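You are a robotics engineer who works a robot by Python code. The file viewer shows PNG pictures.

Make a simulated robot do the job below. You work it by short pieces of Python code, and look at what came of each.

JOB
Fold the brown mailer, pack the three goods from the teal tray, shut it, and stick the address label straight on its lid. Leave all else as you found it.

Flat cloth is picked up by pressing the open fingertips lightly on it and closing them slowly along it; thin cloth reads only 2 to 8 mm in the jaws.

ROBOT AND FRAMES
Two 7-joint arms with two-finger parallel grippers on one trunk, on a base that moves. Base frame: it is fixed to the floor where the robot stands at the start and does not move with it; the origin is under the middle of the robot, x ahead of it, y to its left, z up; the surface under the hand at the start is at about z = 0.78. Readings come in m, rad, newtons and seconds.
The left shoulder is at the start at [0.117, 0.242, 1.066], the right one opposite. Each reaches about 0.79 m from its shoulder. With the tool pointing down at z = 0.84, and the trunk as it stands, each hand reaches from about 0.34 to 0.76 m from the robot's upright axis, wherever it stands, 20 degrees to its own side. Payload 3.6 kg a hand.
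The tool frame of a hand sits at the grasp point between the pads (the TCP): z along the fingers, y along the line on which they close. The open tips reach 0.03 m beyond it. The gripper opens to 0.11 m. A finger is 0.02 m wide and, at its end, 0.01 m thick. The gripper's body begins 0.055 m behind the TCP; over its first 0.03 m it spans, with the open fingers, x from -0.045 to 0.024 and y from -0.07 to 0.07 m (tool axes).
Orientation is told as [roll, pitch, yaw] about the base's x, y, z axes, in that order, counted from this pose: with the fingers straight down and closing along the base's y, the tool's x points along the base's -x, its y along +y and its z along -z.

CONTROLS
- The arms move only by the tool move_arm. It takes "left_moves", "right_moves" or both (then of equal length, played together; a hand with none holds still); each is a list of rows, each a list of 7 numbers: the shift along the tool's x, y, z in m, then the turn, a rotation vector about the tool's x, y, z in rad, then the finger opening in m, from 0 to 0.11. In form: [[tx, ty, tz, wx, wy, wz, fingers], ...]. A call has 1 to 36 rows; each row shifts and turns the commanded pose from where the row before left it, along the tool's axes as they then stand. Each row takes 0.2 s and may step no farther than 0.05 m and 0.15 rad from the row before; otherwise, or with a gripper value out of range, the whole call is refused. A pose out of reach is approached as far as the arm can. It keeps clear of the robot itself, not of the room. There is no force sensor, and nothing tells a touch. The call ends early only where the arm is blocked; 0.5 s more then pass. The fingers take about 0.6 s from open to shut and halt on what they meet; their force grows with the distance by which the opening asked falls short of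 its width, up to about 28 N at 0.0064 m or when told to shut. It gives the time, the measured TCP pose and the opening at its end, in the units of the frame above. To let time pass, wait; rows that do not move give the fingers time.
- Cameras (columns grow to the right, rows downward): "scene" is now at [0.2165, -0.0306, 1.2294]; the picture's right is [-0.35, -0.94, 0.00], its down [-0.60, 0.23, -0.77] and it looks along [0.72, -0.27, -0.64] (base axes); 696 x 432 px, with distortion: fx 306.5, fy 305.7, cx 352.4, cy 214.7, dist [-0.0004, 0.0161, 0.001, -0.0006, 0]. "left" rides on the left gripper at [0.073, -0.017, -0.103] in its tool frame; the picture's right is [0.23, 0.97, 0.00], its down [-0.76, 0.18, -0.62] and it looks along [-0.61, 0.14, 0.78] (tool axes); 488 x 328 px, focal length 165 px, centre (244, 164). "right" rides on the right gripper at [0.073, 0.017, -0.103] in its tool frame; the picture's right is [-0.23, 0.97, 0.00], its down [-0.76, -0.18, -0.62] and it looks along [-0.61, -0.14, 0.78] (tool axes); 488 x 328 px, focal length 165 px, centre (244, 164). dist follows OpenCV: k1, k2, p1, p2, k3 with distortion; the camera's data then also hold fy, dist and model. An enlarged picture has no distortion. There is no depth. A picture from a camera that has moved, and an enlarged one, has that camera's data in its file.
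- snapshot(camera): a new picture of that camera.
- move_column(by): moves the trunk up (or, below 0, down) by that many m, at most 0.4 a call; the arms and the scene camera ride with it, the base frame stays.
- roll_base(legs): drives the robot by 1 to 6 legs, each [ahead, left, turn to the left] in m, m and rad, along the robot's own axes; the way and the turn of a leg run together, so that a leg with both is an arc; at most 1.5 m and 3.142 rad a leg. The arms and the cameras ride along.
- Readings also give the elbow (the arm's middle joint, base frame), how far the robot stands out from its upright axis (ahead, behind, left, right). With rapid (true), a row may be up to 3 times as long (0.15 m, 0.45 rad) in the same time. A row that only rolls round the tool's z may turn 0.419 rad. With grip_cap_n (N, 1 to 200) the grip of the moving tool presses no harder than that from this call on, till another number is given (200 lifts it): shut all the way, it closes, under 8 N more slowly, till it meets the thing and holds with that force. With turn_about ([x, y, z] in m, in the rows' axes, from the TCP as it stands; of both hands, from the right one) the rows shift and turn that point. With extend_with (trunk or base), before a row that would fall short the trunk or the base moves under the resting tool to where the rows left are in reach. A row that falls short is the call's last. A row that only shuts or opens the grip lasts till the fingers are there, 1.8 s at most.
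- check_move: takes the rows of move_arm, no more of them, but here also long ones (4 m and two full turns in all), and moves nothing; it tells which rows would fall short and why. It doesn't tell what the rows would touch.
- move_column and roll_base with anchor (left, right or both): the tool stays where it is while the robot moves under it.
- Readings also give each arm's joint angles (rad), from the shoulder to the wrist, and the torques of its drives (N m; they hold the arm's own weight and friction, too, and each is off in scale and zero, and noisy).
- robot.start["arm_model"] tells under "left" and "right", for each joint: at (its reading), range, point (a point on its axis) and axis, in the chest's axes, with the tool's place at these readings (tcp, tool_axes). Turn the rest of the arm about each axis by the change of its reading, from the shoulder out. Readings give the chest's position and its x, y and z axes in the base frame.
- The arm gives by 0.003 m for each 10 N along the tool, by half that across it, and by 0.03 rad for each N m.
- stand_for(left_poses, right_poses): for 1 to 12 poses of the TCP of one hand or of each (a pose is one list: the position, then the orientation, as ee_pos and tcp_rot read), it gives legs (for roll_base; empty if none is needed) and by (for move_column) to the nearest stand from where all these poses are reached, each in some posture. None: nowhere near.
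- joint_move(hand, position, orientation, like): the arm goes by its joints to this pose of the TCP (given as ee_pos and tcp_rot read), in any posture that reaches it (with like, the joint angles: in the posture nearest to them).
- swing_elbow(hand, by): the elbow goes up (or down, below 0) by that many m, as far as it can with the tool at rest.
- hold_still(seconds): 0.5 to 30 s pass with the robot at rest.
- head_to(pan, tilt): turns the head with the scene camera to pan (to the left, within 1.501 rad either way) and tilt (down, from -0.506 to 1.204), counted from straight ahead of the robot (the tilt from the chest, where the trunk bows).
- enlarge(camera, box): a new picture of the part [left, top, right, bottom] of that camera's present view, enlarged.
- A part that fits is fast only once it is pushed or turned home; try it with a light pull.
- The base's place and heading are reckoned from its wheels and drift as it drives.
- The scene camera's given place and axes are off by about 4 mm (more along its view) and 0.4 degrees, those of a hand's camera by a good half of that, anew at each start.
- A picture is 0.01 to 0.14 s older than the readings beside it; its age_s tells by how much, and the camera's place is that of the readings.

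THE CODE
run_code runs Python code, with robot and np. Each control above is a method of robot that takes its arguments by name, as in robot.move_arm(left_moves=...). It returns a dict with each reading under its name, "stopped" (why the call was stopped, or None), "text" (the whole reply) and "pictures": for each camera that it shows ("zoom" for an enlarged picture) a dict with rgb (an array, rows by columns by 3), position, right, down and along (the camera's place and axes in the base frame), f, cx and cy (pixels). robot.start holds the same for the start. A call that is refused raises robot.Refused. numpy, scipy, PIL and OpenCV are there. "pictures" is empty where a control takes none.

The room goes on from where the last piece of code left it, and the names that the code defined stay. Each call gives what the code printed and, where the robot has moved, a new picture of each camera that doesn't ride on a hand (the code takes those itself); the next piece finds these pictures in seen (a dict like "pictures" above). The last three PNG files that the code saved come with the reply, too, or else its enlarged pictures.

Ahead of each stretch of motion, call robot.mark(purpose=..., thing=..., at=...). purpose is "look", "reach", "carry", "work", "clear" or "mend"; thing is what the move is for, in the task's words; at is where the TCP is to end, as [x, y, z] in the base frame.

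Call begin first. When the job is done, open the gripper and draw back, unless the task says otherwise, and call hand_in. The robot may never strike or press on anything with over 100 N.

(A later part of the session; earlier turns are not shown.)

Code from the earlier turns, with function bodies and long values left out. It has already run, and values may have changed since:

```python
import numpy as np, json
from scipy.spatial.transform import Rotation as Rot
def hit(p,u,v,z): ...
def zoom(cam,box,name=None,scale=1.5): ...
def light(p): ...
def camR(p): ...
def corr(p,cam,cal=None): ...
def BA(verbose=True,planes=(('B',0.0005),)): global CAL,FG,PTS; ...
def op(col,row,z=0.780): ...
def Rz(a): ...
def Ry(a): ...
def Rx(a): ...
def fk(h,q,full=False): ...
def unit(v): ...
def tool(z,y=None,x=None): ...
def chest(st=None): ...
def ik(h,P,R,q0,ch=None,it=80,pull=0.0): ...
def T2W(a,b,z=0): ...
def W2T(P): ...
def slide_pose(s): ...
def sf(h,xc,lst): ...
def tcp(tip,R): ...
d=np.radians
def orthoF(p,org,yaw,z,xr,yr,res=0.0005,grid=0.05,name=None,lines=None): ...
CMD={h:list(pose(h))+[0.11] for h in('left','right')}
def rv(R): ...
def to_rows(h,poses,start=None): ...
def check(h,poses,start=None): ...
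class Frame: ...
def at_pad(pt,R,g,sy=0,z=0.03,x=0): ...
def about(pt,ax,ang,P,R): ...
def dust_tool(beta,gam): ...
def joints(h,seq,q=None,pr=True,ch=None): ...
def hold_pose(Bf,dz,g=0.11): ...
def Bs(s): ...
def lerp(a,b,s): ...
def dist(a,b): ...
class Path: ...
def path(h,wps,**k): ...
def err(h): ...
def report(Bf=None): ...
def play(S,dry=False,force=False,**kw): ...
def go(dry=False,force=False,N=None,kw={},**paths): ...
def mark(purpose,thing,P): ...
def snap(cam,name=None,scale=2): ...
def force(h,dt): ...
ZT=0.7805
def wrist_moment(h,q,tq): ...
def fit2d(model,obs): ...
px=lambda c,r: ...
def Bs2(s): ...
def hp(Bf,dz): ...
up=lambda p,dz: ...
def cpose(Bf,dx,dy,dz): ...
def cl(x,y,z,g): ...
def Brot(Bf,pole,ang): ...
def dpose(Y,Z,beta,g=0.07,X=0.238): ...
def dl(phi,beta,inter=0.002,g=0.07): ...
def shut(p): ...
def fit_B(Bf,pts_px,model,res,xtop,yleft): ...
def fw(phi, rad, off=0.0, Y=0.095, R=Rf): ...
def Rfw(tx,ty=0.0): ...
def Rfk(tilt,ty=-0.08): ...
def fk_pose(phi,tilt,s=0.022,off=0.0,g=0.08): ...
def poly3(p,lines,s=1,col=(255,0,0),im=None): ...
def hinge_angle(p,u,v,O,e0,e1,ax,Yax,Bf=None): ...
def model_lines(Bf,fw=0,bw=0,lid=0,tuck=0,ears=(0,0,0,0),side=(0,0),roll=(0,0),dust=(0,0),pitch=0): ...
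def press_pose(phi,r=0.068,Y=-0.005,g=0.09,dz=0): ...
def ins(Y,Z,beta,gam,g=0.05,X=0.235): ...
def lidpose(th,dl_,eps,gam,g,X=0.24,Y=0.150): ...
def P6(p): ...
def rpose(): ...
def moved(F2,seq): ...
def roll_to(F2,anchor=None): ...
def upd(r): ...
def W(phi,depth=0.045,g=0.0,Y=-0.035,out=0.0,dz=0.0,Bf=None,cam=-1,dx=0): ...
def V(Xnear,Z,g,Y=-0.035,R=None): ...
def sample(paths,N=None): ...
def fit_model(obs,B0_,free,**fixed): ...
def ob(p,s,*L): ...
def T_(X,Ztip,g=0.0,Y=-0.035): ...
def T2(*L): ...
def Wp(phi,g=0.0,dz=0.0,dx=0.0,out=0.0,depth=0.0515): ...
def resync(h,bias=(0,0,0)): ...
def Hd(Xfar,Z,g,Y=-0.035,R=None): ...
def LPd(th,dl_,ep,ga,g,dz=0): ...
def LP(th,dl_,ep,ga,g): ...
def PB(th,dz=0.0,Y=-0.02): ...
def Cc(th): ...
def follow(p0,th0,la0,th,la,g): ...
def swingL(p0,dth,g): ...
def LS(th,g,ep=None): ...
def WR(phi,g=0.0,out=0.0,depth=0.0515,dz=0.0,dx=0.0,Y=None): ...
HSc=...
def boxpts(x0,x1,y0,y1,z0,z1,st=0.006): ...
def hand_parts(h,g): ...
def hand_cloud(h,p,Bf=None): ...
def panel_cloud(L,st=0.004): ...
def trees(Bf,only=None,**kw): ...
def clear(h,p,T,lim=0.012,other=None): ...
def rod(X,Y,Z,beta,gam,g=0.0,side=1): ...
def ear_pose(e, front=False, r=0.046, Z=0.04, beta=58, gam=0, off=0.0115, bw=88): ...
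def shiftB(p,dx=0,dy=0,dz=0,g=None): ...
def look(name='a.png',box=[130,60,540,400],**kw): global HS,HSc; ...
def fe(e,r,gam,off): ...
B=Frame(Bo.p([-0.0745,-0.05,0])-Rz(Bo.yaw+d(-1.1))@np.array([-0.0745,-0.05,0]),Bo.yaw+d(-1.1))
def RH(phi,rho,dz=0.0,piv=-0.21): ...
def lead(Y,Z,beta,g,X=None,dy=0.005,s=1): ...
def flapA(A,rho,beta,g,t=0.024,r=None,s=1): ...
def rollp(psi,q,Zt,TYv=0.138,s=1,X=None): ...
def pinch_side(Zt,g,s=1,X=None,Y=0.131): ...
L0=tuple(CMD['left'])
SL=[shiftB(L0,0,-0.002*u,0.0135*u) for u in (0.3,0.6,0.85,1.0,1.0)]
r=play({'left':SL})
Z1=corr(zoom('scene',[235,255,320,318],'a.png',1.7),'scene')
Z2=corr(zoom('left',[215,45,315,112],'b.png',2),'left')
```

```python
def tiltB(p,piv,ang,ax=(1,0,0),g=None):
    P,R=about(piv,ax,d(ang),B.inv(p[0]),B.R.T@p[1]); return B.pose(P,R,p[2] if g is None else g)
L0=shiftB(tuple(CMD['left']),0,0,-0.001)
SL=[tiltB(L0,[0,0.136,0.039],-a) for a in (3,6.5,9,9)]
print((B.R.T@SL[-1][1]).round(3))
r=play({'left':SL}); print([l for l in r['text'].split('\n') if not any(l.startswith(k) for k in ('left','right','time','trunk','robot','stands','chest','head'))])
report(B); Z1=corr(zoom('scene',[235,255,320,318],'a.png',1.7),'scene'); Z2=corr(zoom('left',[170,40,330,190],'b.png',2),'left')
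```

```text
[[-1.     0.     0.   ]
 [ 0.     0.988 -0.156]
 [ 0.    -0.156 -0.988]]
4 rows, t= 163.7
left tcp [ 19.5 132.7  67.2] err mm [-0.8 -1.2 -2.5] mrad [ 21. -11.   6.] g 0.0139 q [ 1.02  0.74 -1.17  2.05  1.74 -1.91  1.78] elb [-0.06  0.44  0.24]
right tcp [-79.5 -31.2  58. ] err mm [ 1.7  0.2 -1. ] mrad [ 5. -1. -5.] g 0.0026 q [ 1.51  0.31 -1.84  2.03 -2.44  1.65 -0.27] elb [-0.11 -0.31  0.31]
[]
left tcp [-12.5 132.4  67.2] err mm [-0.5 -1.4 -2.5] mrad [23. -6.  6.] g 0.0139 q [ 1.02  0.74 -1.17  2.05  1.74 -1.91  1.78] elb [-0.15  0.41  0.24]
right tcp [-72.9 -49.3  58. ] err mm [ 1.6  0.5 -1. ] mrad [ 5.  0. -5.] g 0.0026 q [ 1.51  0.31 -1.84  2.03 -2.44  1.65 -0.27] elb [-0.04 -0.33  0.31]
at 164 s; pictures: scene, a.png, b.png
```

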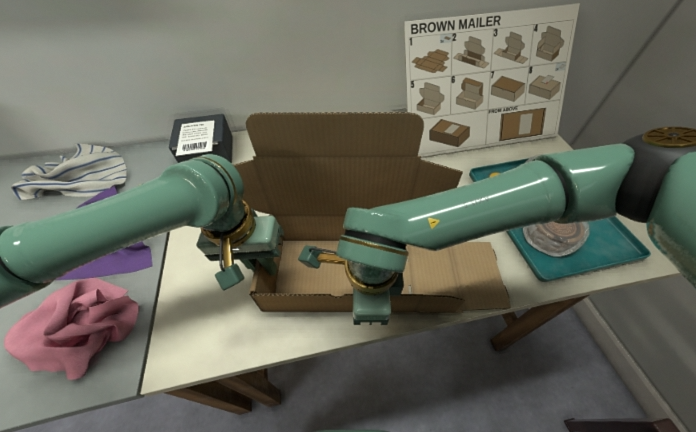

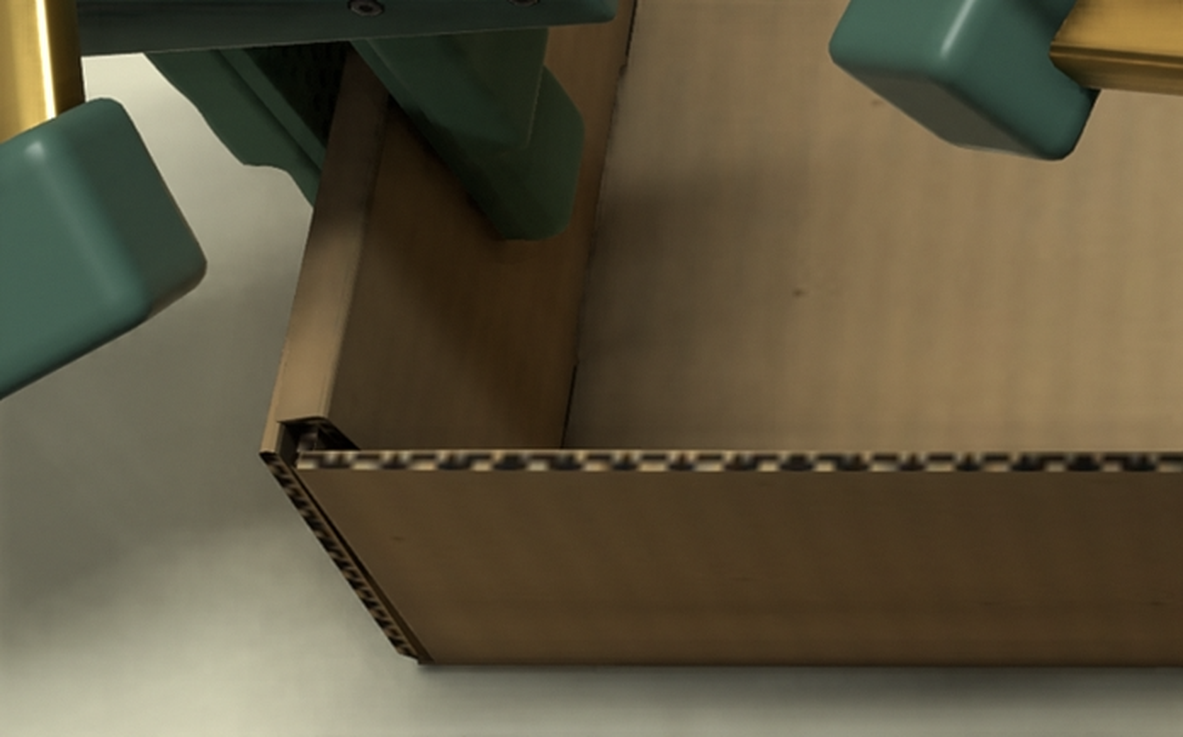

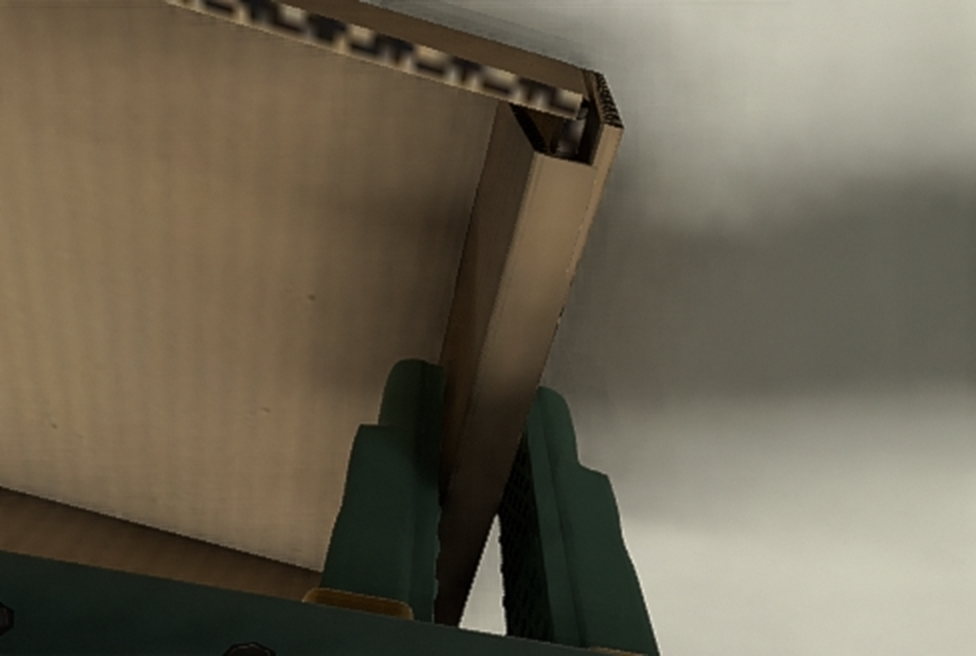

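```python
L0=tuple(CMD['left']); L1=pinch_side(0.0375,0.0,Y=0.1312)
SL=[lerp(L0,L1,u) for u in (0.3,0.7,1.0,1.0)]
r=play({'left':SL}); print([l for l in r['text'].split('\n') if not any(l.startswith(k) for k in ('left','right','time','trunk','robot','stands','chest','head'))])
report(B); Z1=corr(zoom('scene',[235,255,320,318],'a.png',1.7),'scene'); Z2=corr(zoom('left',[170,40,330,190],'b.png',2),'left')
```

```text
4 rows, t= 165.1
left tcp [ 19.1 132.   67.8] err mm [-0.6  0.6  0.3] mrad [ 3. -9.  5.] g 0.0086 q [ 1.1   0.67 -1.26  2.03  1.78 -2.08  1.95] elb [-0.04  0.41  0.24]
right tcp [-80.  -31.   58.8] err mm [ 1.2  0.4 -0.2] mrad [ 5. -1. -5.] g 0.0026 q [ 1.51  0.31 -1.84  2.03 -2.44  1.64 -0.27] elb [-0.11 -0.31  0.31]
[]
left tcp [-12.7 131.6  67.8] err mm [-0.7  0.4  0.3] mrad [ 5. -8.  5.] g 0.0086 q [ 1.1   0.67 -1.26  2.03  1.78 -2.08  1.95] elb [-0.13  0.39  0.24]
right tcp [-73.4 -49.2  58.8] err mm [ 1.1  0.6 -0.2] mrad [ 5.  0. -5.] g 0.0026 q [ 1.51  0.31 -1.84  2.03 -2.44  1.64 -0.27] elb [-0.04 -0.33  0.31]
at 165 s; pictures: scene, a.png, b.png
```

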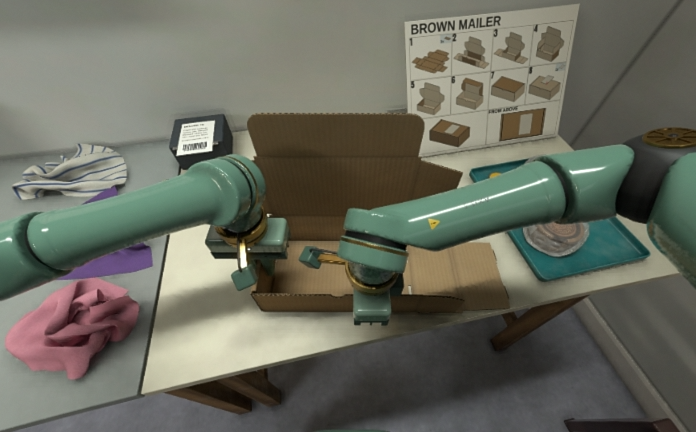

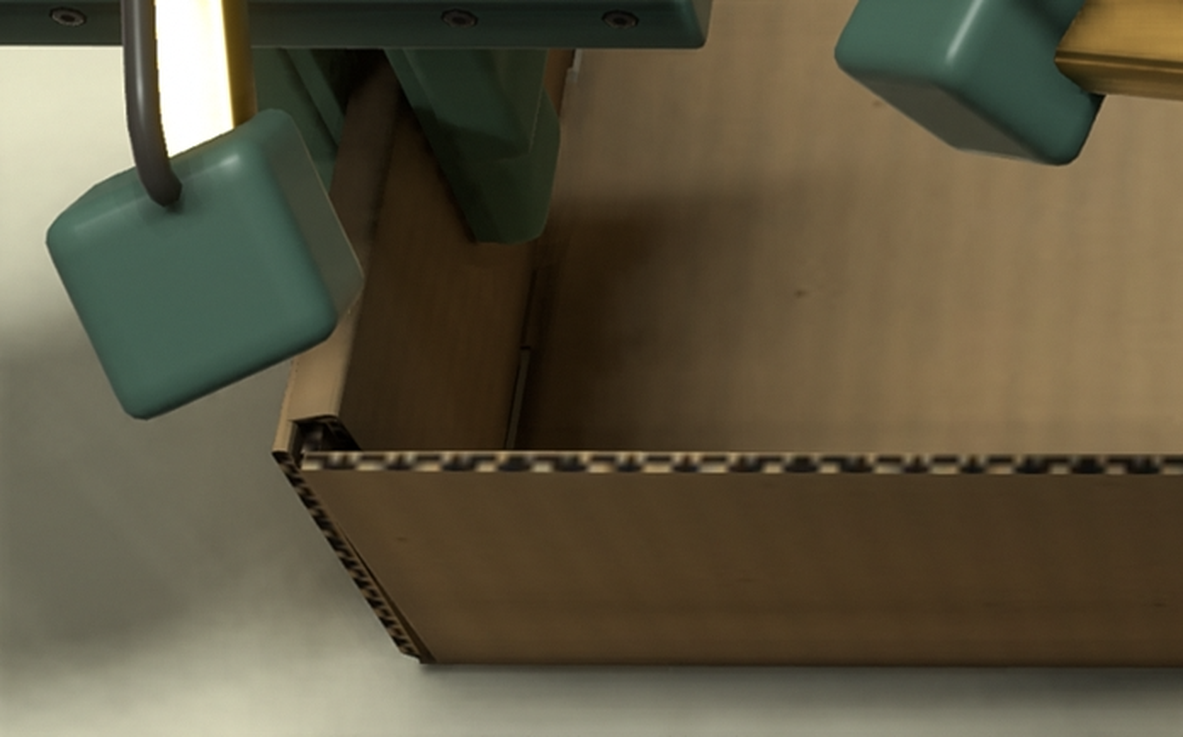

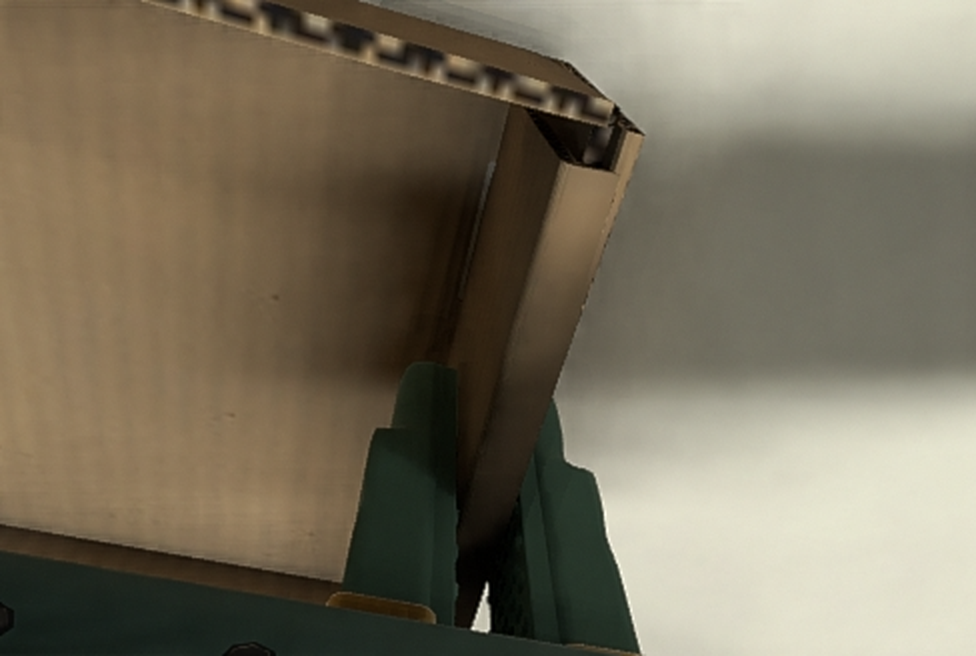

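```python
Z1=corr(zoom('scene',[245,275,295,306],'a.png',1.7),'scene'); Z2=corr(zoom('left',[225,55,305,125],'b.png',2),'left')
Z3=corr(zoom('scene',[262,240,302,275],'c.png',1.5),'scene')
```

```text
at 165 s; pictures: a.png, b.png, c.png
```

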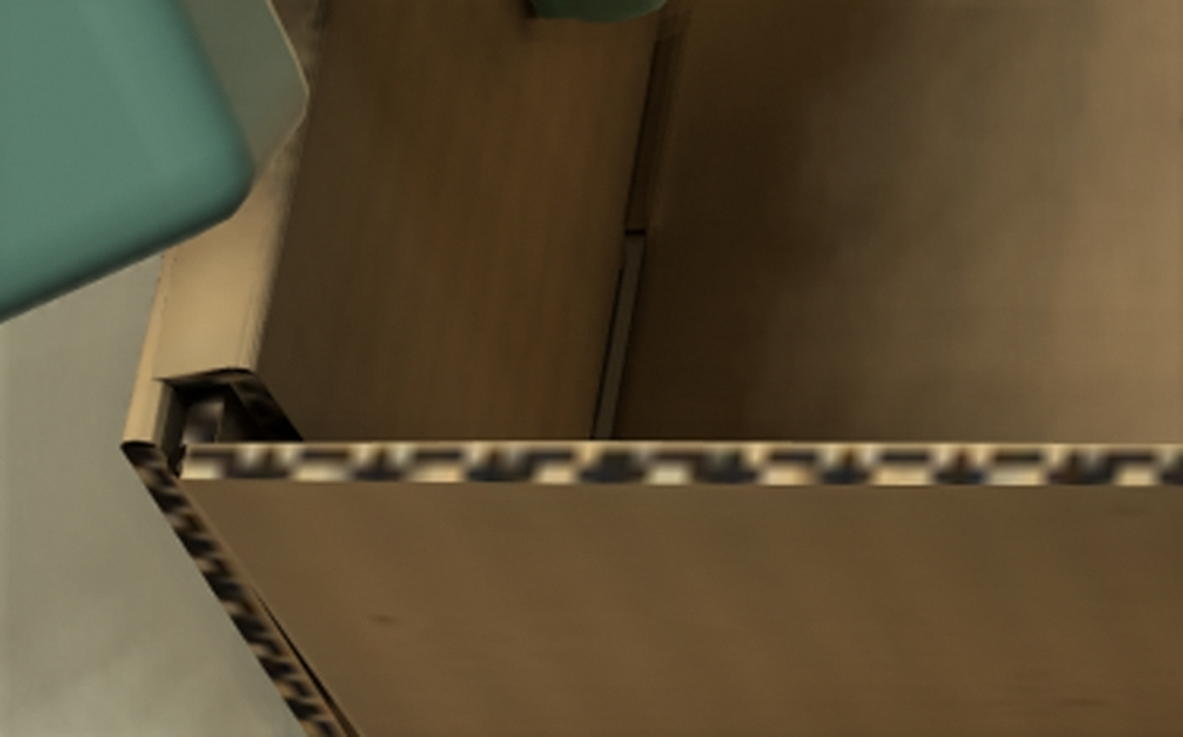

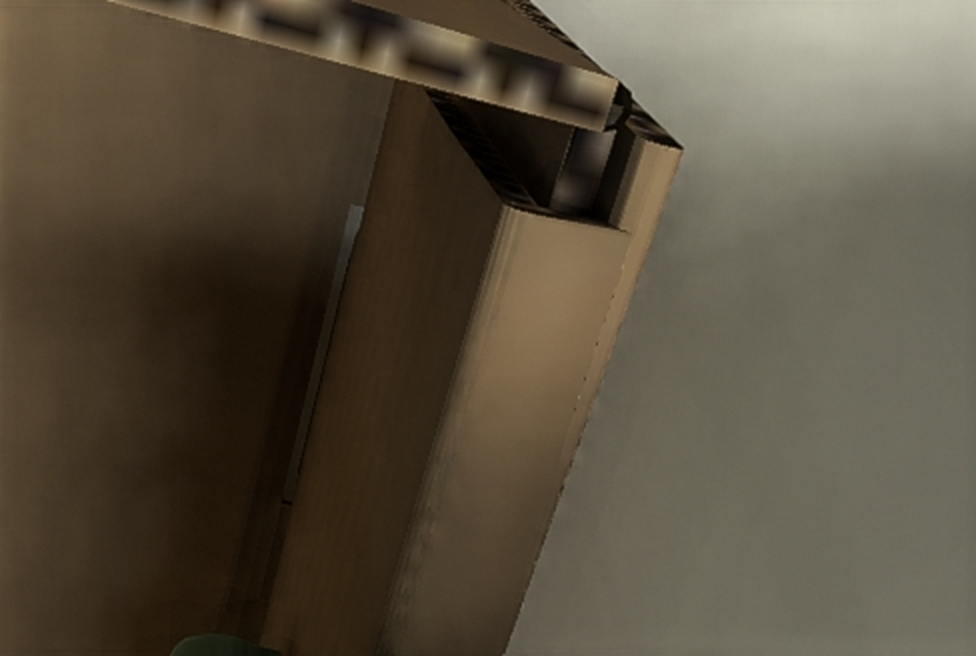

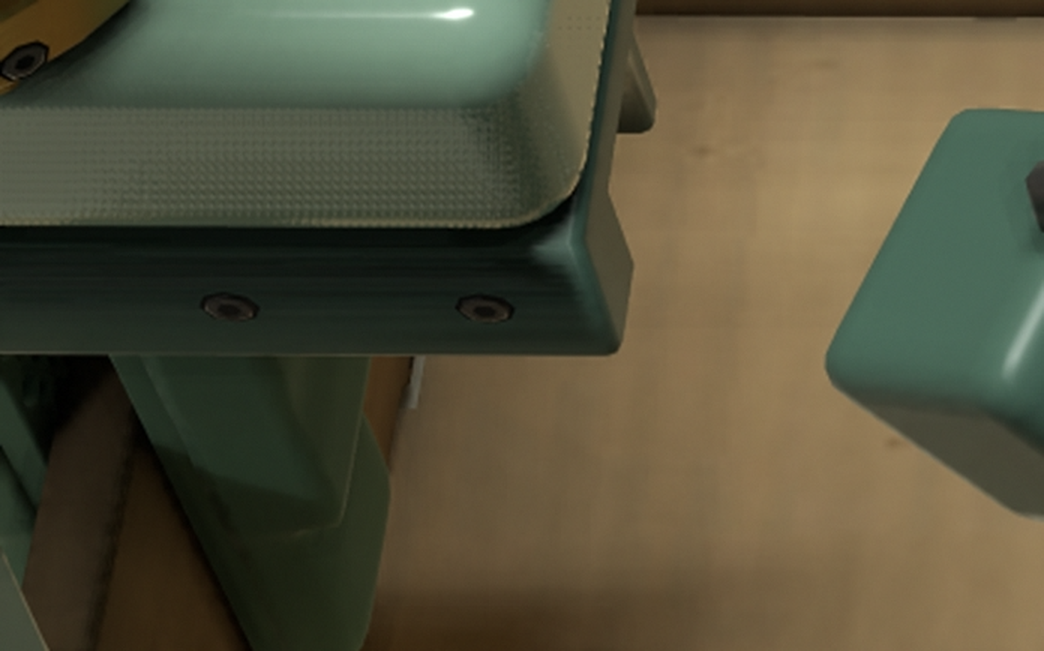

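```python
def press_side(Zrail,g,th=22,Xr=-0.028,s=1,Y=0.1315):
    R=Rot.from_rotvec([0,-d(th),0]).as_matrix()@dust_tool(0.0,0.0)
    P=np.array([Xr,Y,Zrail])-R@np.array([0.024,0,-0.055])
    if s<0:
        M=np.diag([1,-1,1.]); P=M@P; R=M@R@M
    return B.pose(P,R,g)
pp=press_side(0.0815,0.0115); print(B.inv(pp[0]),(B.R.T@pp[1]).round(3),B.inv(pp[0]+pp[1][:,2]*0.03))
T=trees(B,fw=88,bw=86,lid=3,ears=(90,0,90,-36),side=(90,0),roll=(180,0)); oth=hand_cloud('right',CMD['right'])
L0=tuple(CMD['left'])
pl=path('left',[shiftB(L0,0,0,-0.0005,0.0115),press_side(0.094,0.0115,th=19),pp],v=[0.1,0.08,0.04],w=0.6,blend=0.005)
SL=sample({'left':pl})['left']
for p in SL: print(np.round(B.inv(p[0]+p[1][:,2]*0.03),4),round(p[2],4),clear('left',p,T,other=oth))
play({'left':SL},dry=True); joints('left',[pp]);
```

```text
[0.01485578 0.1315     0.03949545] [[-0.927  0.     0.375]
 [-0.     1.     0.   ]
 [-0.375  0.    -0.927]] [0.02609397 0.1315     0.01167993]
[-0.0113  0.1312  0.0367] 0.0092 zmin body 122 | body-OTHER.cam 16, f+-eFL 5, f+-eBL 10, f+-outL 3, f+-inL 7, f--eFL 4, f--eBL 10, f--outL 6, f--inL 2
[-0.0006  0.1313  0.0315] 0.0115 zmin body 113 | body-OTHER.cam 16, f+-eFL 6, f+-eBL 6, f+-outL 4, f+-inL 8, f--eFL 5, f--eBL 5, f--outL 7, f--inL 3
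[0.0107 0.1314 0.0264] 0.0115 zmin body 104 | body-OTHER.cam 16, f+-eFL 6, f+-eBL 6, f+-outL 4, f+-inL 8, f--eFL 5, f--eBL 5, f--outL 7, f--inL 3
[0.0216 0.1315 0.0207] 0.0115 zmin body 94 | body-outL 10, body-inL 10, body-OTHER.cam 16, f+-eFL 7, f+-eBL 6, f+-outL 4, f+-inL 8, f--eFL 6, f--eBL 5, f--outL 7, f--inL 3
[0.0252 0.1315 0.0141] 0.0115 zmin body 85 | body-eFL 8, body-outL 2, body-inL 1, body-OTHER.cam 17, f+-base 8, f+-eFL 6, f+-eBL 6, f+-outL 4, f+-inL 8, f--base 8, f--eFL 5, f--eBL 5, f--outL 7, f--inL 3
[0.0261 0.1315 0.0117] 0.0115 zmin body 82 | body-eFL 5, body-outL 2, body-inL 1, body-OTHER.cam 18, cam-fw 12, cam-outL 10, cam-inL 11, f+-base 6, f+-eFL 6, f+-eBL 6, f+-outL 4, f+-inL 8, f--base 5, f--eFL 5, f--eBL 5, f--outL 7, f--inL 3
6 rows: every row is in reach
[ 0.82  0.66 -1.13  2.1   1.15 -1.93  1.8 ] 0.0002 elbow [-0.087  0.423  0.188]
at 165 s; pictures: scene
```

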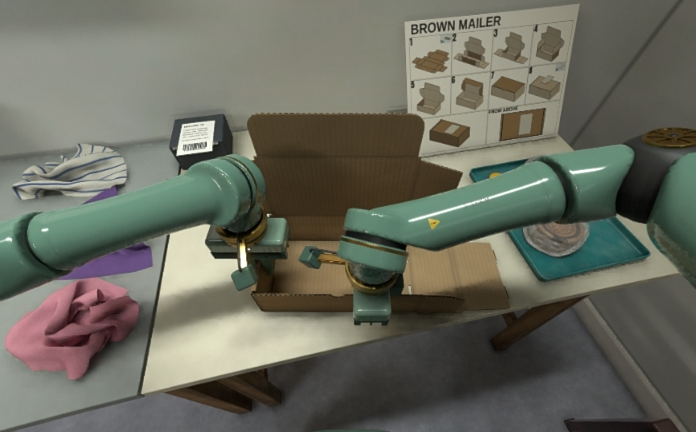

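```python
SL=[shiftB(L0,0,0,-0.0003,0.0115)]+[(p[0],p[1],0.0115) for p in SL]
mark('work','brown mailer: left inner wall',pp[0])
r=play({'left':SL}); print([l for l in r['text'].split('\n') if not any(l.startswith(k) for k in ('left','right','time','trunk','robot','stands','chest','head'))])
report(B); look(); Z2=corr(zoom('left',[150,60,350,200],'b.png',2),'left')
```

```text
7 rows, t= 167.2
left tcp [ 45.9 124.8  40.8] err mm [-0.  -1.   1.3] mrad [-1.  0.  1.] g 0.0121 q [ 0.92  0.69 -1.25  2.11  1.17 -1.88  1.86] elb [-0.07  0.43  0.21]
right tcp [-79.7 -31.2  58.8] err mm [ 1.5  0.1 -0.2] mrad [ 2. -4. -6.] g 0.0032 q [ 1.51  0.31 -1.84  2.03 -2.44  1.65 -0.27] elb [-0.11 -0.31  0.31]
[]
left tcp [ 15.1 130.5  40.8] err mm [ 0.2 -1.   1.3] mrad [-1. -0.  1.] g 0.0121 q [ 0.92  0.69 -1.25  2.11  1.17 -1.88  1.86] elb [-0.16  0.4   0.21]
right tcp [-73.  -49.4  58.8] err mm [ 1.5  0.5 -0.2] mrad [ 3. -4. -6.] g 0.0032 q [ 1.51  0.31 -1.84  2.03 -2.44  1.65 -0.27] elb [-0.04 -0.33  0.31]
at 167 s; pictures: scene, a.png, b.png
```

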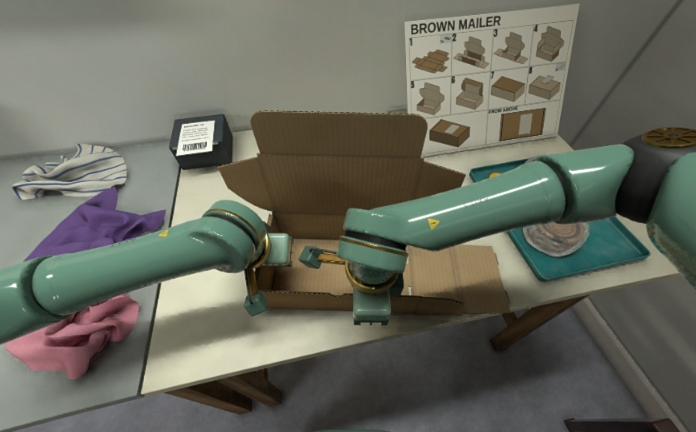

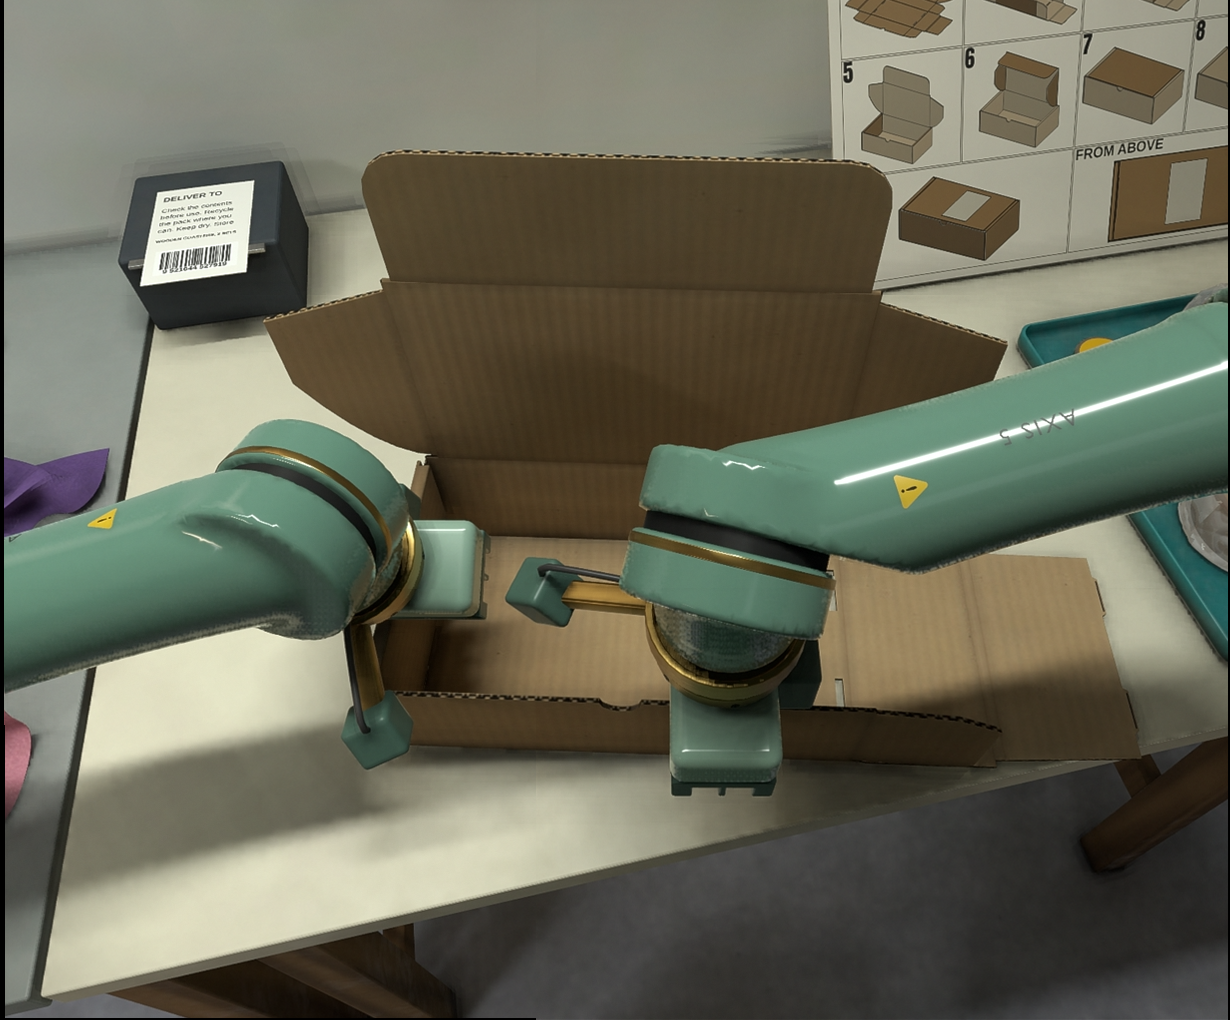

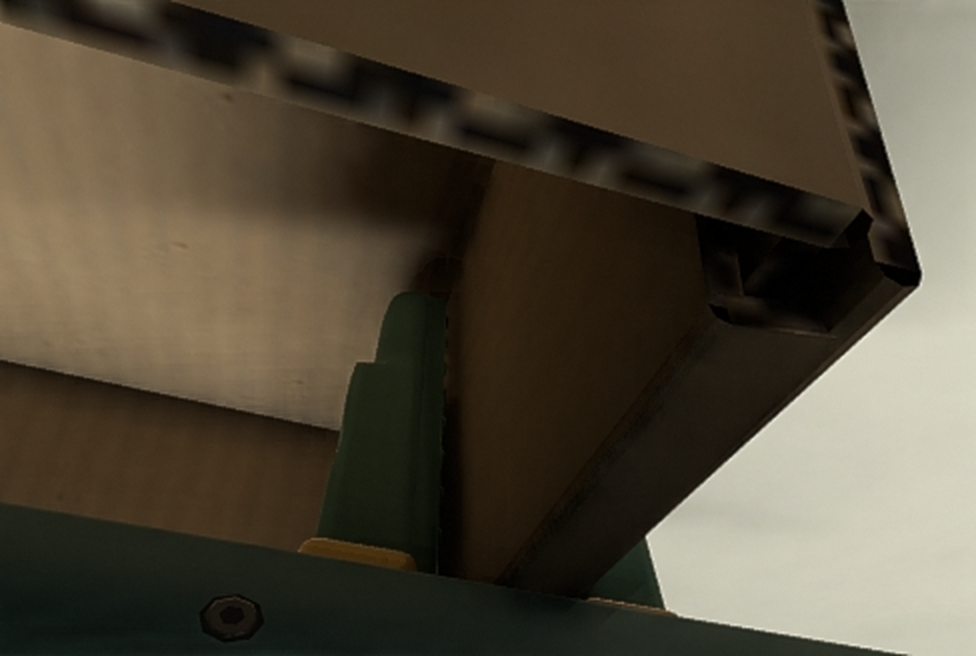

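```python
L0=tuple(CMD['left'])
SL=[shiftB(L0,0,0,-0.002,0.0),shiftB(L0,0,0,-0.0035,0.0),shiftB(L0,0,0,-0.004,0.0)]
r=play({'left':SL}); print([l for l in r['text'].split('\n') if not any(l.startswith(k) for k in ('left','right','time','trunk','robot','stands','chest','head'))])
report(B); look(); Z2=corr(zoom('left',[150,60,350,200],'b.png',2),'left')
print('coaster near',B.inv(np.array([0.49,-0.74,ZT])),'far',B.inv(np.array([0.61,-0.83,ZT])),'tin',B.inv(np.array([0.645,-0.735,ZT])))
print('tray corners',B.inv(T2W(0.03,-0.70,ZT)),B.inv(T2W(0.35,-0.70,ZT)),'table front',B.inv(T2W(0,-0.3,ZT)),B.inv(T2W(0,-0.7,ZT)),'table left',B.inv(T2W(0,0,ZT)),B.inv(T2W(0.4,0,ZT)))
```

```text
3 rows, t= 168.0
left tcp [ 45.7 124.4  40.6] err mm [-0.3 -1.4  5.1] mrad [-5.  2. -7.] g 0.0091 q [ 0.92  0.7  -1.25  2.11  1.16 -1.86  1.84] elb [-0.07  0.43  0.21]
right tcp [-79.7 -31.2  58.8] err mm [ 1.5  0.1 -0.2] mrad [ 4. -7. -6.] g 0.0032 q [ 1.51  0.31 -1.84  2.03 -2.44  1.64 -0.27] elb [-0.11 -0.31  0.31]
[]
left tcp [ 14.9 130.1  40.6] err mm [ 0.  -1.4  5.1] mrad [-6.  1. -7.] g 0.0091 q [ 0.92  0.7  -1.25  2.11  1.16 -1.86  1.84] elb [-0.17  0.4   0.21]
right tcp [-73.  -49.4  58.8] err mm [ 1.5  0.5 -0.2] mrad [ 5. -6. -6.] g 0.0032 q [ 1.51  0.31 -1.84  2.03 -2.44  1.64 -0.27] elb [-0.04 -0.33  0.31]
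coaster near [ 0.11003412 -0.44688652  0.        ] far [ 0.25550199 -0.48348023  0.        ] tin [ 0.25104213 -0.38233623  0.        ]
tray corners [-0.01320587 -0.38316132  0.        ] [ 0.29890413 -0.31254015  0.        ] table front [-0.13074264  0.00035544  0.        ] [-0.04246618 -0.38978206  0.        ] table left [-0.19694999  0.29295856  0.        ] [0.19318751 0.38123502 0.        ]
at 168 s; pictures: scene, a.png, b.png
```

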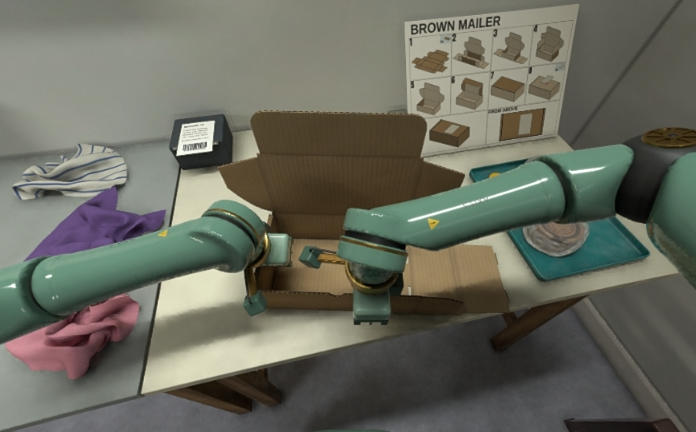

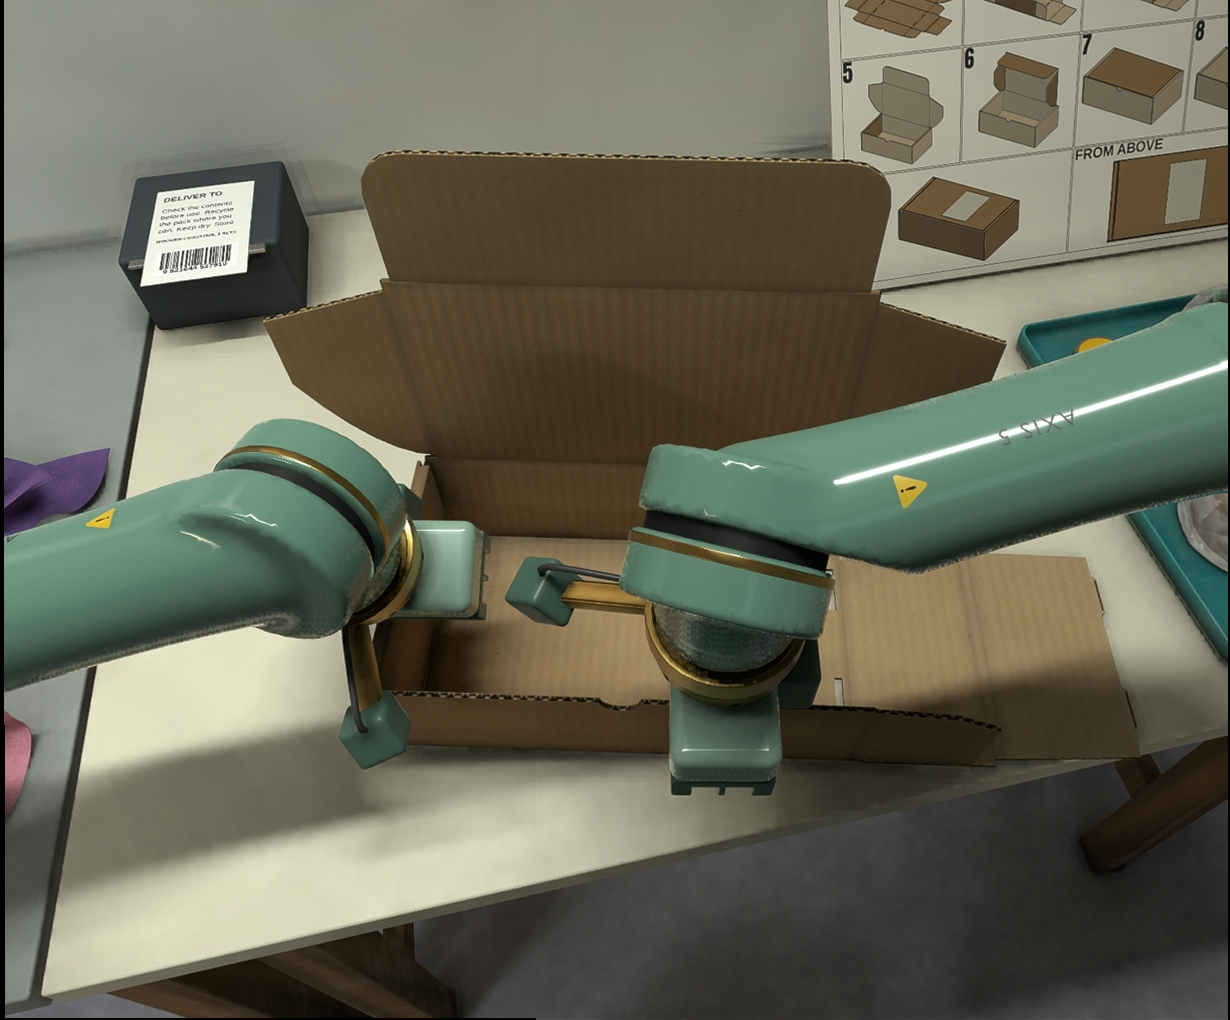

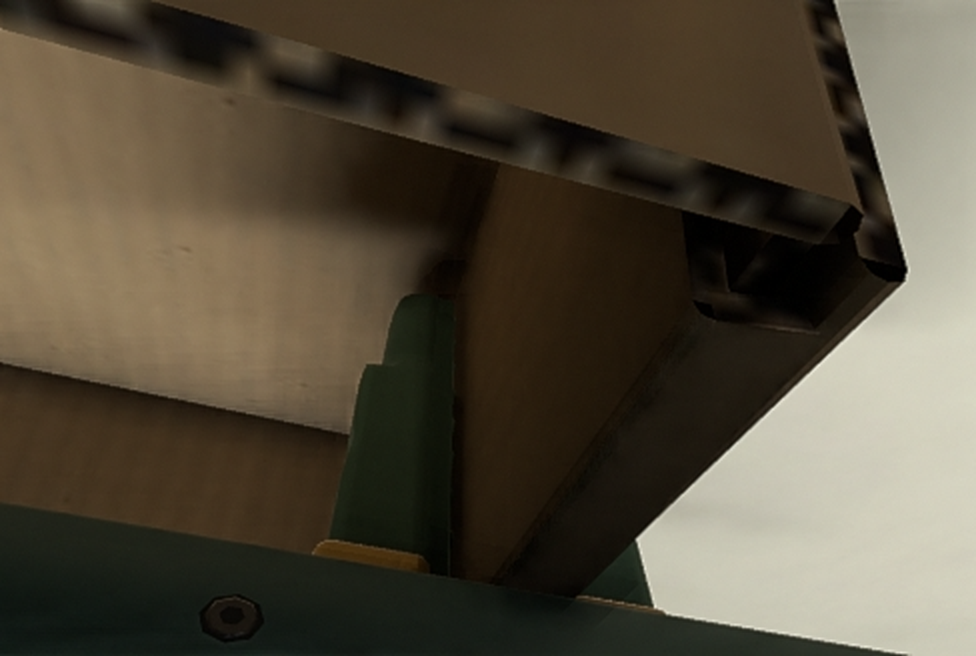

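```python
O=ob(HSc,1.0,('inR',2,1087,559),('inR',1,1140,756),('outR',1,996,766),('lid',1,381,280),('lid',2,880,290),('eFR',3,1001,729),('dL',5,264,320),('dR',5,1005,342),('bw',1,420,458),('slotR1',0,835,679))
Bn,kw=fit_model(O,B,{'fw':88,'bw':86,'lid':3,'dust:0':-5})
MM=np.diag([1,-1,1.])
def mir(p,Bf=None):
    Bf=Bf or B
    return Bf.pose(MM@Bf.inv(p[0]),MM@(Bf.R.T@p[1])@MM,p[2])
def rodR(X,Y,Z,beta,gam,g=0.0): return mir(rod(X,-Y,Z,beta,gam,g))
R0=tuple(CMD['right'])
g0=shiftB(R0,0,0,0.001,0.016); g1=shiftB(R0,0.004,-0.012,0.068,0.02)
g2=rodR(-0.078,-0.215,0.098,42,3,0.0); g3=rodR(-0.104,-0.205,0.05,58,3,0.0)
pr=path('right',[g0,g1,g2,g3],v=[0.1,0.18,0.22,0.16],w=0.74,blend=[0.0005,0.015,0.03])
S=sample({'right':pr}); T=trees(Bn,fw=88,bw=86,lid=3,ears=(90,0,90,-36),side=(90,0),roll=(180,0)); oth=hand_cloud('left',CMD['left'])
for p in S['right']: print(np.round(B.inv(p[0]+p[1][:,2]*0.03),3),round(p[2],3),clear('right',p,T,other=oth))
play(S,dry=True); joints('right',S['right'][::2]);
```

```text
shift mm/deg [ 2.1 -3.7 -1.2] {'fw': np.float64(85.9), 'bw': np.float64(85.2), 'lid': np.float64(3.7), 'dust:0': np.float64(-2.8)} res mm [-2.5, -0.4, 0.3, 1.4, 0.0, -0.4, -0.1, -0.0, -0.1, 0.4, 0.2, -0.0, -0.1, -0.0, 0.1, -0.4, 3.0, 0.6, -0.5, -0.2]
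[-0.074 -0.05   0.03 ] 0.01 zmin body 113 | f+-fw 4, f--fw 5
[-0.072 -0.054  0.055] 0.017 zmin body 138 | f+-fw 10, f--fw 7
[-0.07  -0.061  0.088] 0.019 zmin body 171 | f--fw 7
[-0.069 -0.076  0.096] 0.018 zmin body 174 | 
[-0.069 -0.089  0.096] 0.017 zmin body 167 | f--fw 12
[-0.069 -0.102  0.096] 0.015 zmin body 160 | f--fw 10
[-0.069 -0.115  0.096] 0.013 zmin body 154 | f--fw 9, f--eFR 11
[-0.069 -0.128  0.096] 0.011 zmin body 147 | f--fw 10, f--eFR 10
[-0.07  -0.14   0.096] 0.01 zmin body 141 | f--eFR 11
[-0.071 -0.153  0.096] 0.008 zmin body 135 | f--eFR 12
[-0.072 -0.166  0.097] 0.006 zmin body 129 | 
[-0.073 -0.179  0.097] 0.005 zmin body 124 | 
[-0.075 -0.193  0.097] 0.003 zmin body 120 | 
[-0.079 -0.204  0.094] 0.001 zmin body 110 | 
[-0.087 -0.21   0.081] 0.0 zmin body 87 | 
[-0.099 -0.207  0.059] 0.0 zmin body 50 | f+-eFR 12
[-0.104 -0.205  0.05 ] 0.0 zmin body 36 | 
17 rows: right hand would fall short: row 16, 17 (row 16: joint 7 at its end (1 is at the shoulder); short by 0.016 m and 0.07 rad; another posture of the arm reaches the last pose; with extend_with the robot looks for a place from which the rows are in reach)
[ 1.51  0.31 -1.83  2.03 -2.44  1.65 -0.28] 0.0 elbow [-0.113 -0.311  0.315]
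[ 1.59  0.37 -1.71  2.12 -2.37  1.78 -0.36] 0.0001 elbow [-0.116 -0.328  0.341]
[ 1.64  0.54 -1.76  2.29 -2.42  1.63 -0.51] 0.0002 elbow [-0.143 -0.374  0.356]
[ 1.66  0.73 -1.84  2.41 -2.46  1.42 -0.71] 0.0 elbow [-0.184 -0.418  0.362]
[ 1.64  0.96 -1.87  2.47 -2.44  1.19 -1.02] 0.0001 elbow [-0.242 -0.458  0.361]
[ 1.6   1.17 -1.88  2.46 -2.26  0.95 -1.46] 0.0001 elbow [-0.304 -0.483  0.36 ]
[ 1.59  1.32 -1.9   2.39 -1.89  0.77 -2.08] 0.0002 elbow [-0.353 -0.493  0.364]
[ 1.47  1.41 -1.91  2.25 -1.36  0.65 -2.87] 0.0001 elbow [-0.382 -0.495  0.359]
[-0.11  1.1  -0.27  2.14 -1.57  1.04 -2.98] 0.055 elbow [-0.459 -0.448  0.238]
at 168 s; pictures: scene
```

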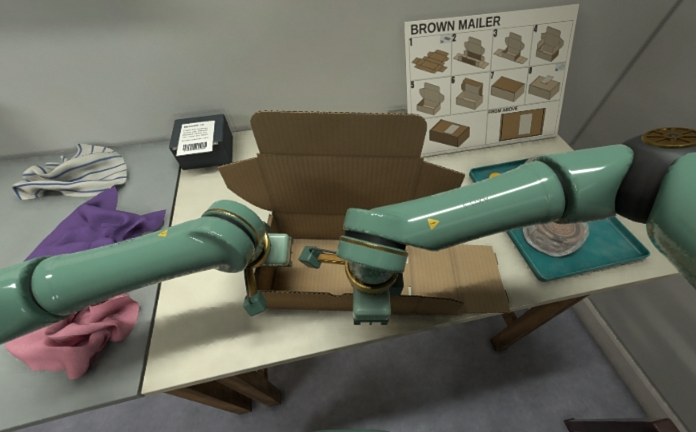

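```python
FLIP=np.diag([-1,-1,1.])
def fl(p): return (p[0],p[1]@FLIP,p[2])
def rodR(X,Y,Z,beta,gam,g=0.0): return fl(mir(rod(X,-Y,Z,beta,gam,g)))
g2=rodR(-0.078,-0.215,0.1,42,3,0.0); g3=rodR(-0.104,-0.205,0.05,58,3,0.0)
seqF=[(0,0.058,3,0.021),(15,0.058,2,0.0115),(45,0.057,0,0.011),(70,0.055,-3,0.009),(95,0.052,-6,0.007),(125,0.05,-10,0.009),(160,0.05,-15,0.011)]
EF=[fl(mir(fe(*s))) for s in seqF]
seqB=[(-38,dict(gam=-8,r=0.062,off=0.024)),(-20,dict(gam=-5,r=0.057,off=0.014)),(10,dict(r=0.056)),(45,dict(r=0.055,gam=5,off=0.01)),(70,dict(r=0.053,gam=9,off=0.008)),(95,dict(gam=14,r=0.05,off=0.007)),(125,dict(gam=22,r=0.049,off=0.007)),(160,dict(gam=33,r=0.048,off=0.008))]
EB=[fl(mir(ear_pose(e,**k))) for e,k in seqB]
for p,s in zip(EF,seqF): print('FR',s[0],clear('right',p,trees(B,fw=88,bw=86,lid=3,ears=(90,s[0],90,-36),side=(90,0),roll=(180,0))))
for p,s in zip(EB,seqB): print('BR',s[0],clear('right',p,trees(B,fw=88,bw=86,lid=3,ears=(90,85,90,max(s[0],-36)),side=(90,0),roll=(180,0))))
XL=-0.035
RL=[fl(flapA(7,9,45,0,0.021,s=-1)),fl(flapA(45,0,52,0.008,r=0.141,s=-1)),fl(lead(0.147,0.121,69,0.058,dy=0,s=-1)),fl(rollp(48,0.045,0.064,s=-1)),fl(rollp(90,0.053,0.058,s=-1)),fl(rollp(142,0.057,0.036,s=-1)),fl(pinch_side(0.03,0.0,s=-1)),fl(press_side(0.083,0.0,s=-1))]
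T=trees(B,only=['lid','dR','bw','fw','tuck'],fw=88,bw=86,lid=3)
for p in RL: print('roll',clear('right',p,T))
seq=[g1,g2,g3]+EF+[rodR(-0.03,-0.22,0.05,58,-8),rodR(0.13,-0.22,0.05,58,-8)]+EB+[rodR(-0.03,-0.33,0.042,42,0)]+RL
print(check('right',seq)); joints('right',seq);
```

```text
FR 0 zmin body 26 | 
FR 15 zmin body 26 | f+-eFR 4, f--eFR 3
FR 45 zmin body 26 | f+-eFR 6, f--eFR 2
FR 70 zmin body 26 | f+-eFR 7, f--eFR 3
FR 95 zmin body 26 | f+-eFR 8, f--eFR 3
FR 125 zmin body 26 | f+-eFR 6, f--eFR 2
FR 160 zmin body 26 | cam-dR 5, f+-eFR 4, f--eFR 2
BR -38 zmin body 26 | f+-eBR 8, f--eBR 8
BR -20 zmin body 26 | f+-eBR 0, f--eBR 1
BR 10 zmin body 26 | f+-eBR 3, f--eBR 1
BR 45 zmin body 26 | f+-eBR 3, f--eBR 2
BR 70 zmin body 26 | f+-eBR 4, f--eBR 1
BR 95 zmin body 26 | f+-eBR 7, f--eBR 2
BR 125 zmin body 26 | f+-eBR 7, f--eBR 3
BR 160 zmin body 26 | body-eFR 1, f+-eBR 5, f--eBR 2
roll zmin body 55 | 
roll zmin body 86 | 
roll zmin body 59 | 
roll zmin body 82 | 
roll zmin body 117 | 
roll zmin body 114 | 
roll zmin body 115 | 
roll zmin body 75 | cam-lid 9, cam-dR 9
every row is in reach
[ 1.6   0.37 -1.69  2.13 -2.36  1.81 -0.37] 0.0001 elbow [-0.116 -0.329  0.345]
[ 0.33  1.28 -0.52  2.29 -1.79  1.14  0.41] 0.0 elbow [-0.409 -0.48   0.292]
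[-0.01  1.22 -0.45  2.13 -1.4   0.89 -0.07] 0.0001 elbow [-0.444 -0.466  0.266]
[ 0.07  1.15 -0.51  2.11 -1.48  0.91 -0.02] 0.0 elbow [-0.436 -0.458  0.246]
[ 0.18  1.09 -0.55  2.03 -1.51  1.01 -0.04] 0.0 elbow [-0.418 -0.453  0.232]
[ 0.33  1.01 -0.62  1.93 -1.56  1.12 -0.06] 0.0 elbow [-0.389 -0.443  0.214]
[ 0.45  0.92 -0.69  1.86 -1.62  1.2  -0.06] 0.0 elbow [-0.36  -0.432  0.2  ]
[ 0.53  0.85 -0.75  1.83 -1.67  1.23 -0.05] 0.0 elbow [-0.338 -0.421  0.191]
[ 0.59  0.8  -0.81  1.82 -1.7   1.27 -0.06] 0.0 elbow [-0.321 -0.411  0.185]
[ 0.62  0.76 -0.87  1.83 -1.73  1.3  -0.07] 0.0 elbow [-0.31  -0.403  0.18 ]
[ 0.48  1.03 -0.66  1.76 -1.5   1.38 -0.33] 0.0 elbow [-0.368 -0.451  0.228]
[ 1.03  0.63 -0.9   0.93 -1.64  1.75 -0.67] 0.0001 elbow [-0.214 -0.39   0.231]
[ 1.01  0.54 -0.89  0.97 -1.67  1.65 -0.56] 0.0001 elbow [-0.203 -0.368  0.218]
[ 0.88  0.65 -0.82  1.18 -1.65  1.56 -0.43] 0.0001 elbow [-0.242 -0.391  0.206]
[ 0.71  0.76 -0.72  1.43 -1.64  1.41 -0.25] 0.0001 elbow [-0.291 -0.41   0.197]
[ 0.54  0.83 -0.64  1.67 -1.65  1.23 -0.05] 0.0001 elbow [-0.333 -0.418  0.19 ]
[ 0.46  0.84 -0.63  1.8  -1.71  1.09  0.14] 0.0 elbow [-0.349 -0.417  0.185]
[ 0.43  0.82 -0.65  1.89 -1.82  0.96  0.35] 0.0001 elbow [-0.354 -0.412  0.178]
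[ 0.43  0.8  -0.72  1.96 -2.04  0.8   0.71] 0.0 elbow [-0.351 -0.405  0.171]
[ 0.45  0.73 -0.79  2.   -2.45  0.74  1.18] 0.0001 elbow [-0.341 -0.39   0.159]
[ 0.51  1.34 -0.77  1.8  -1.45  1.22 -0.26] 0.0 elbow [-0.401 -0.486  0.309]
[ 0.51  1.29 -0.78  1.88 -1.46  1.15 -0.15] 0.0 elbow [-0.396 -0.482  0.296]
[ 0.52  1.27 -0.73  1.98 -1.38  1.13 -0.07] 0.0 elbow [-0.392 -0.481  0.293]
[ 0.45  1.05 -0.73  1.94 -1.24  1.02 -0.15] 0.0 elbow [-0.375 -0.452  0.23 ]
[ 0.7   1.01 -0.94  2.08 -1.65  0.97  0.36] 0.0001 elbow [-0.334 -0.452  0.238]
[ 1.13  0.84 -1.31  2.16 -2.24  1.37  0.85] 0.0 elbow [-0.245 -0.433  0.267]
[ 1.38  0.64 -1.63  2.08 -2.42  1.61  0.99] 0.0 elbow [-0.179 -0.395  0.294]
[ 1.45  0.59 -1.73  2.05 -2.44  1.69  1.01] 0.0 elbow [-0.163 -0.384  0.307]
[ 1.68  0.48 -2.12  2.06 -2.73  1.39  1.47] 0.0 elbow [-0.135 -0.363  0.358]
at 168 s; pictures: scene
```

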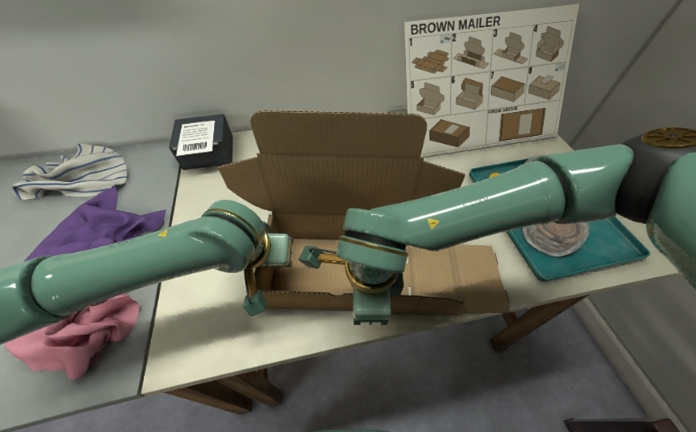

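```python
pS=snap('scene'); pR=snap('right','r.png')
Zc=zoom('scene',[500,330,696,432],'a.png',1.6)
for z in (0.45,0.8,0.9,1.0):
    print(z,[np.round(B.inv(hit(corr(pS,'scene'),u,v,z)),3) for u,v in ((567,420),(660,427))])
print(B.inv(pS['position']))
```

```text
0.45 [array([-0.204, -0.531, -0.33 ]), array([-0.209, -0.733, -0.33 ])]
0.8 [array([-0.228, -0.328,  0.02 ]), array([-0.231, -0.449,  0.02 ])]
0.9 [array([-0.235, -0.27 ,  0.119]), array([-0.238, -0.368,  0.12 ])]
1.0 [array([-0.242, -0.212,  0.22 ]), array([-0.244, -0.286,  0.22 ])]
[-0.26175792 -0.02287364  0.5363    ]
at 168 s; pictures: r.png, a.png
```

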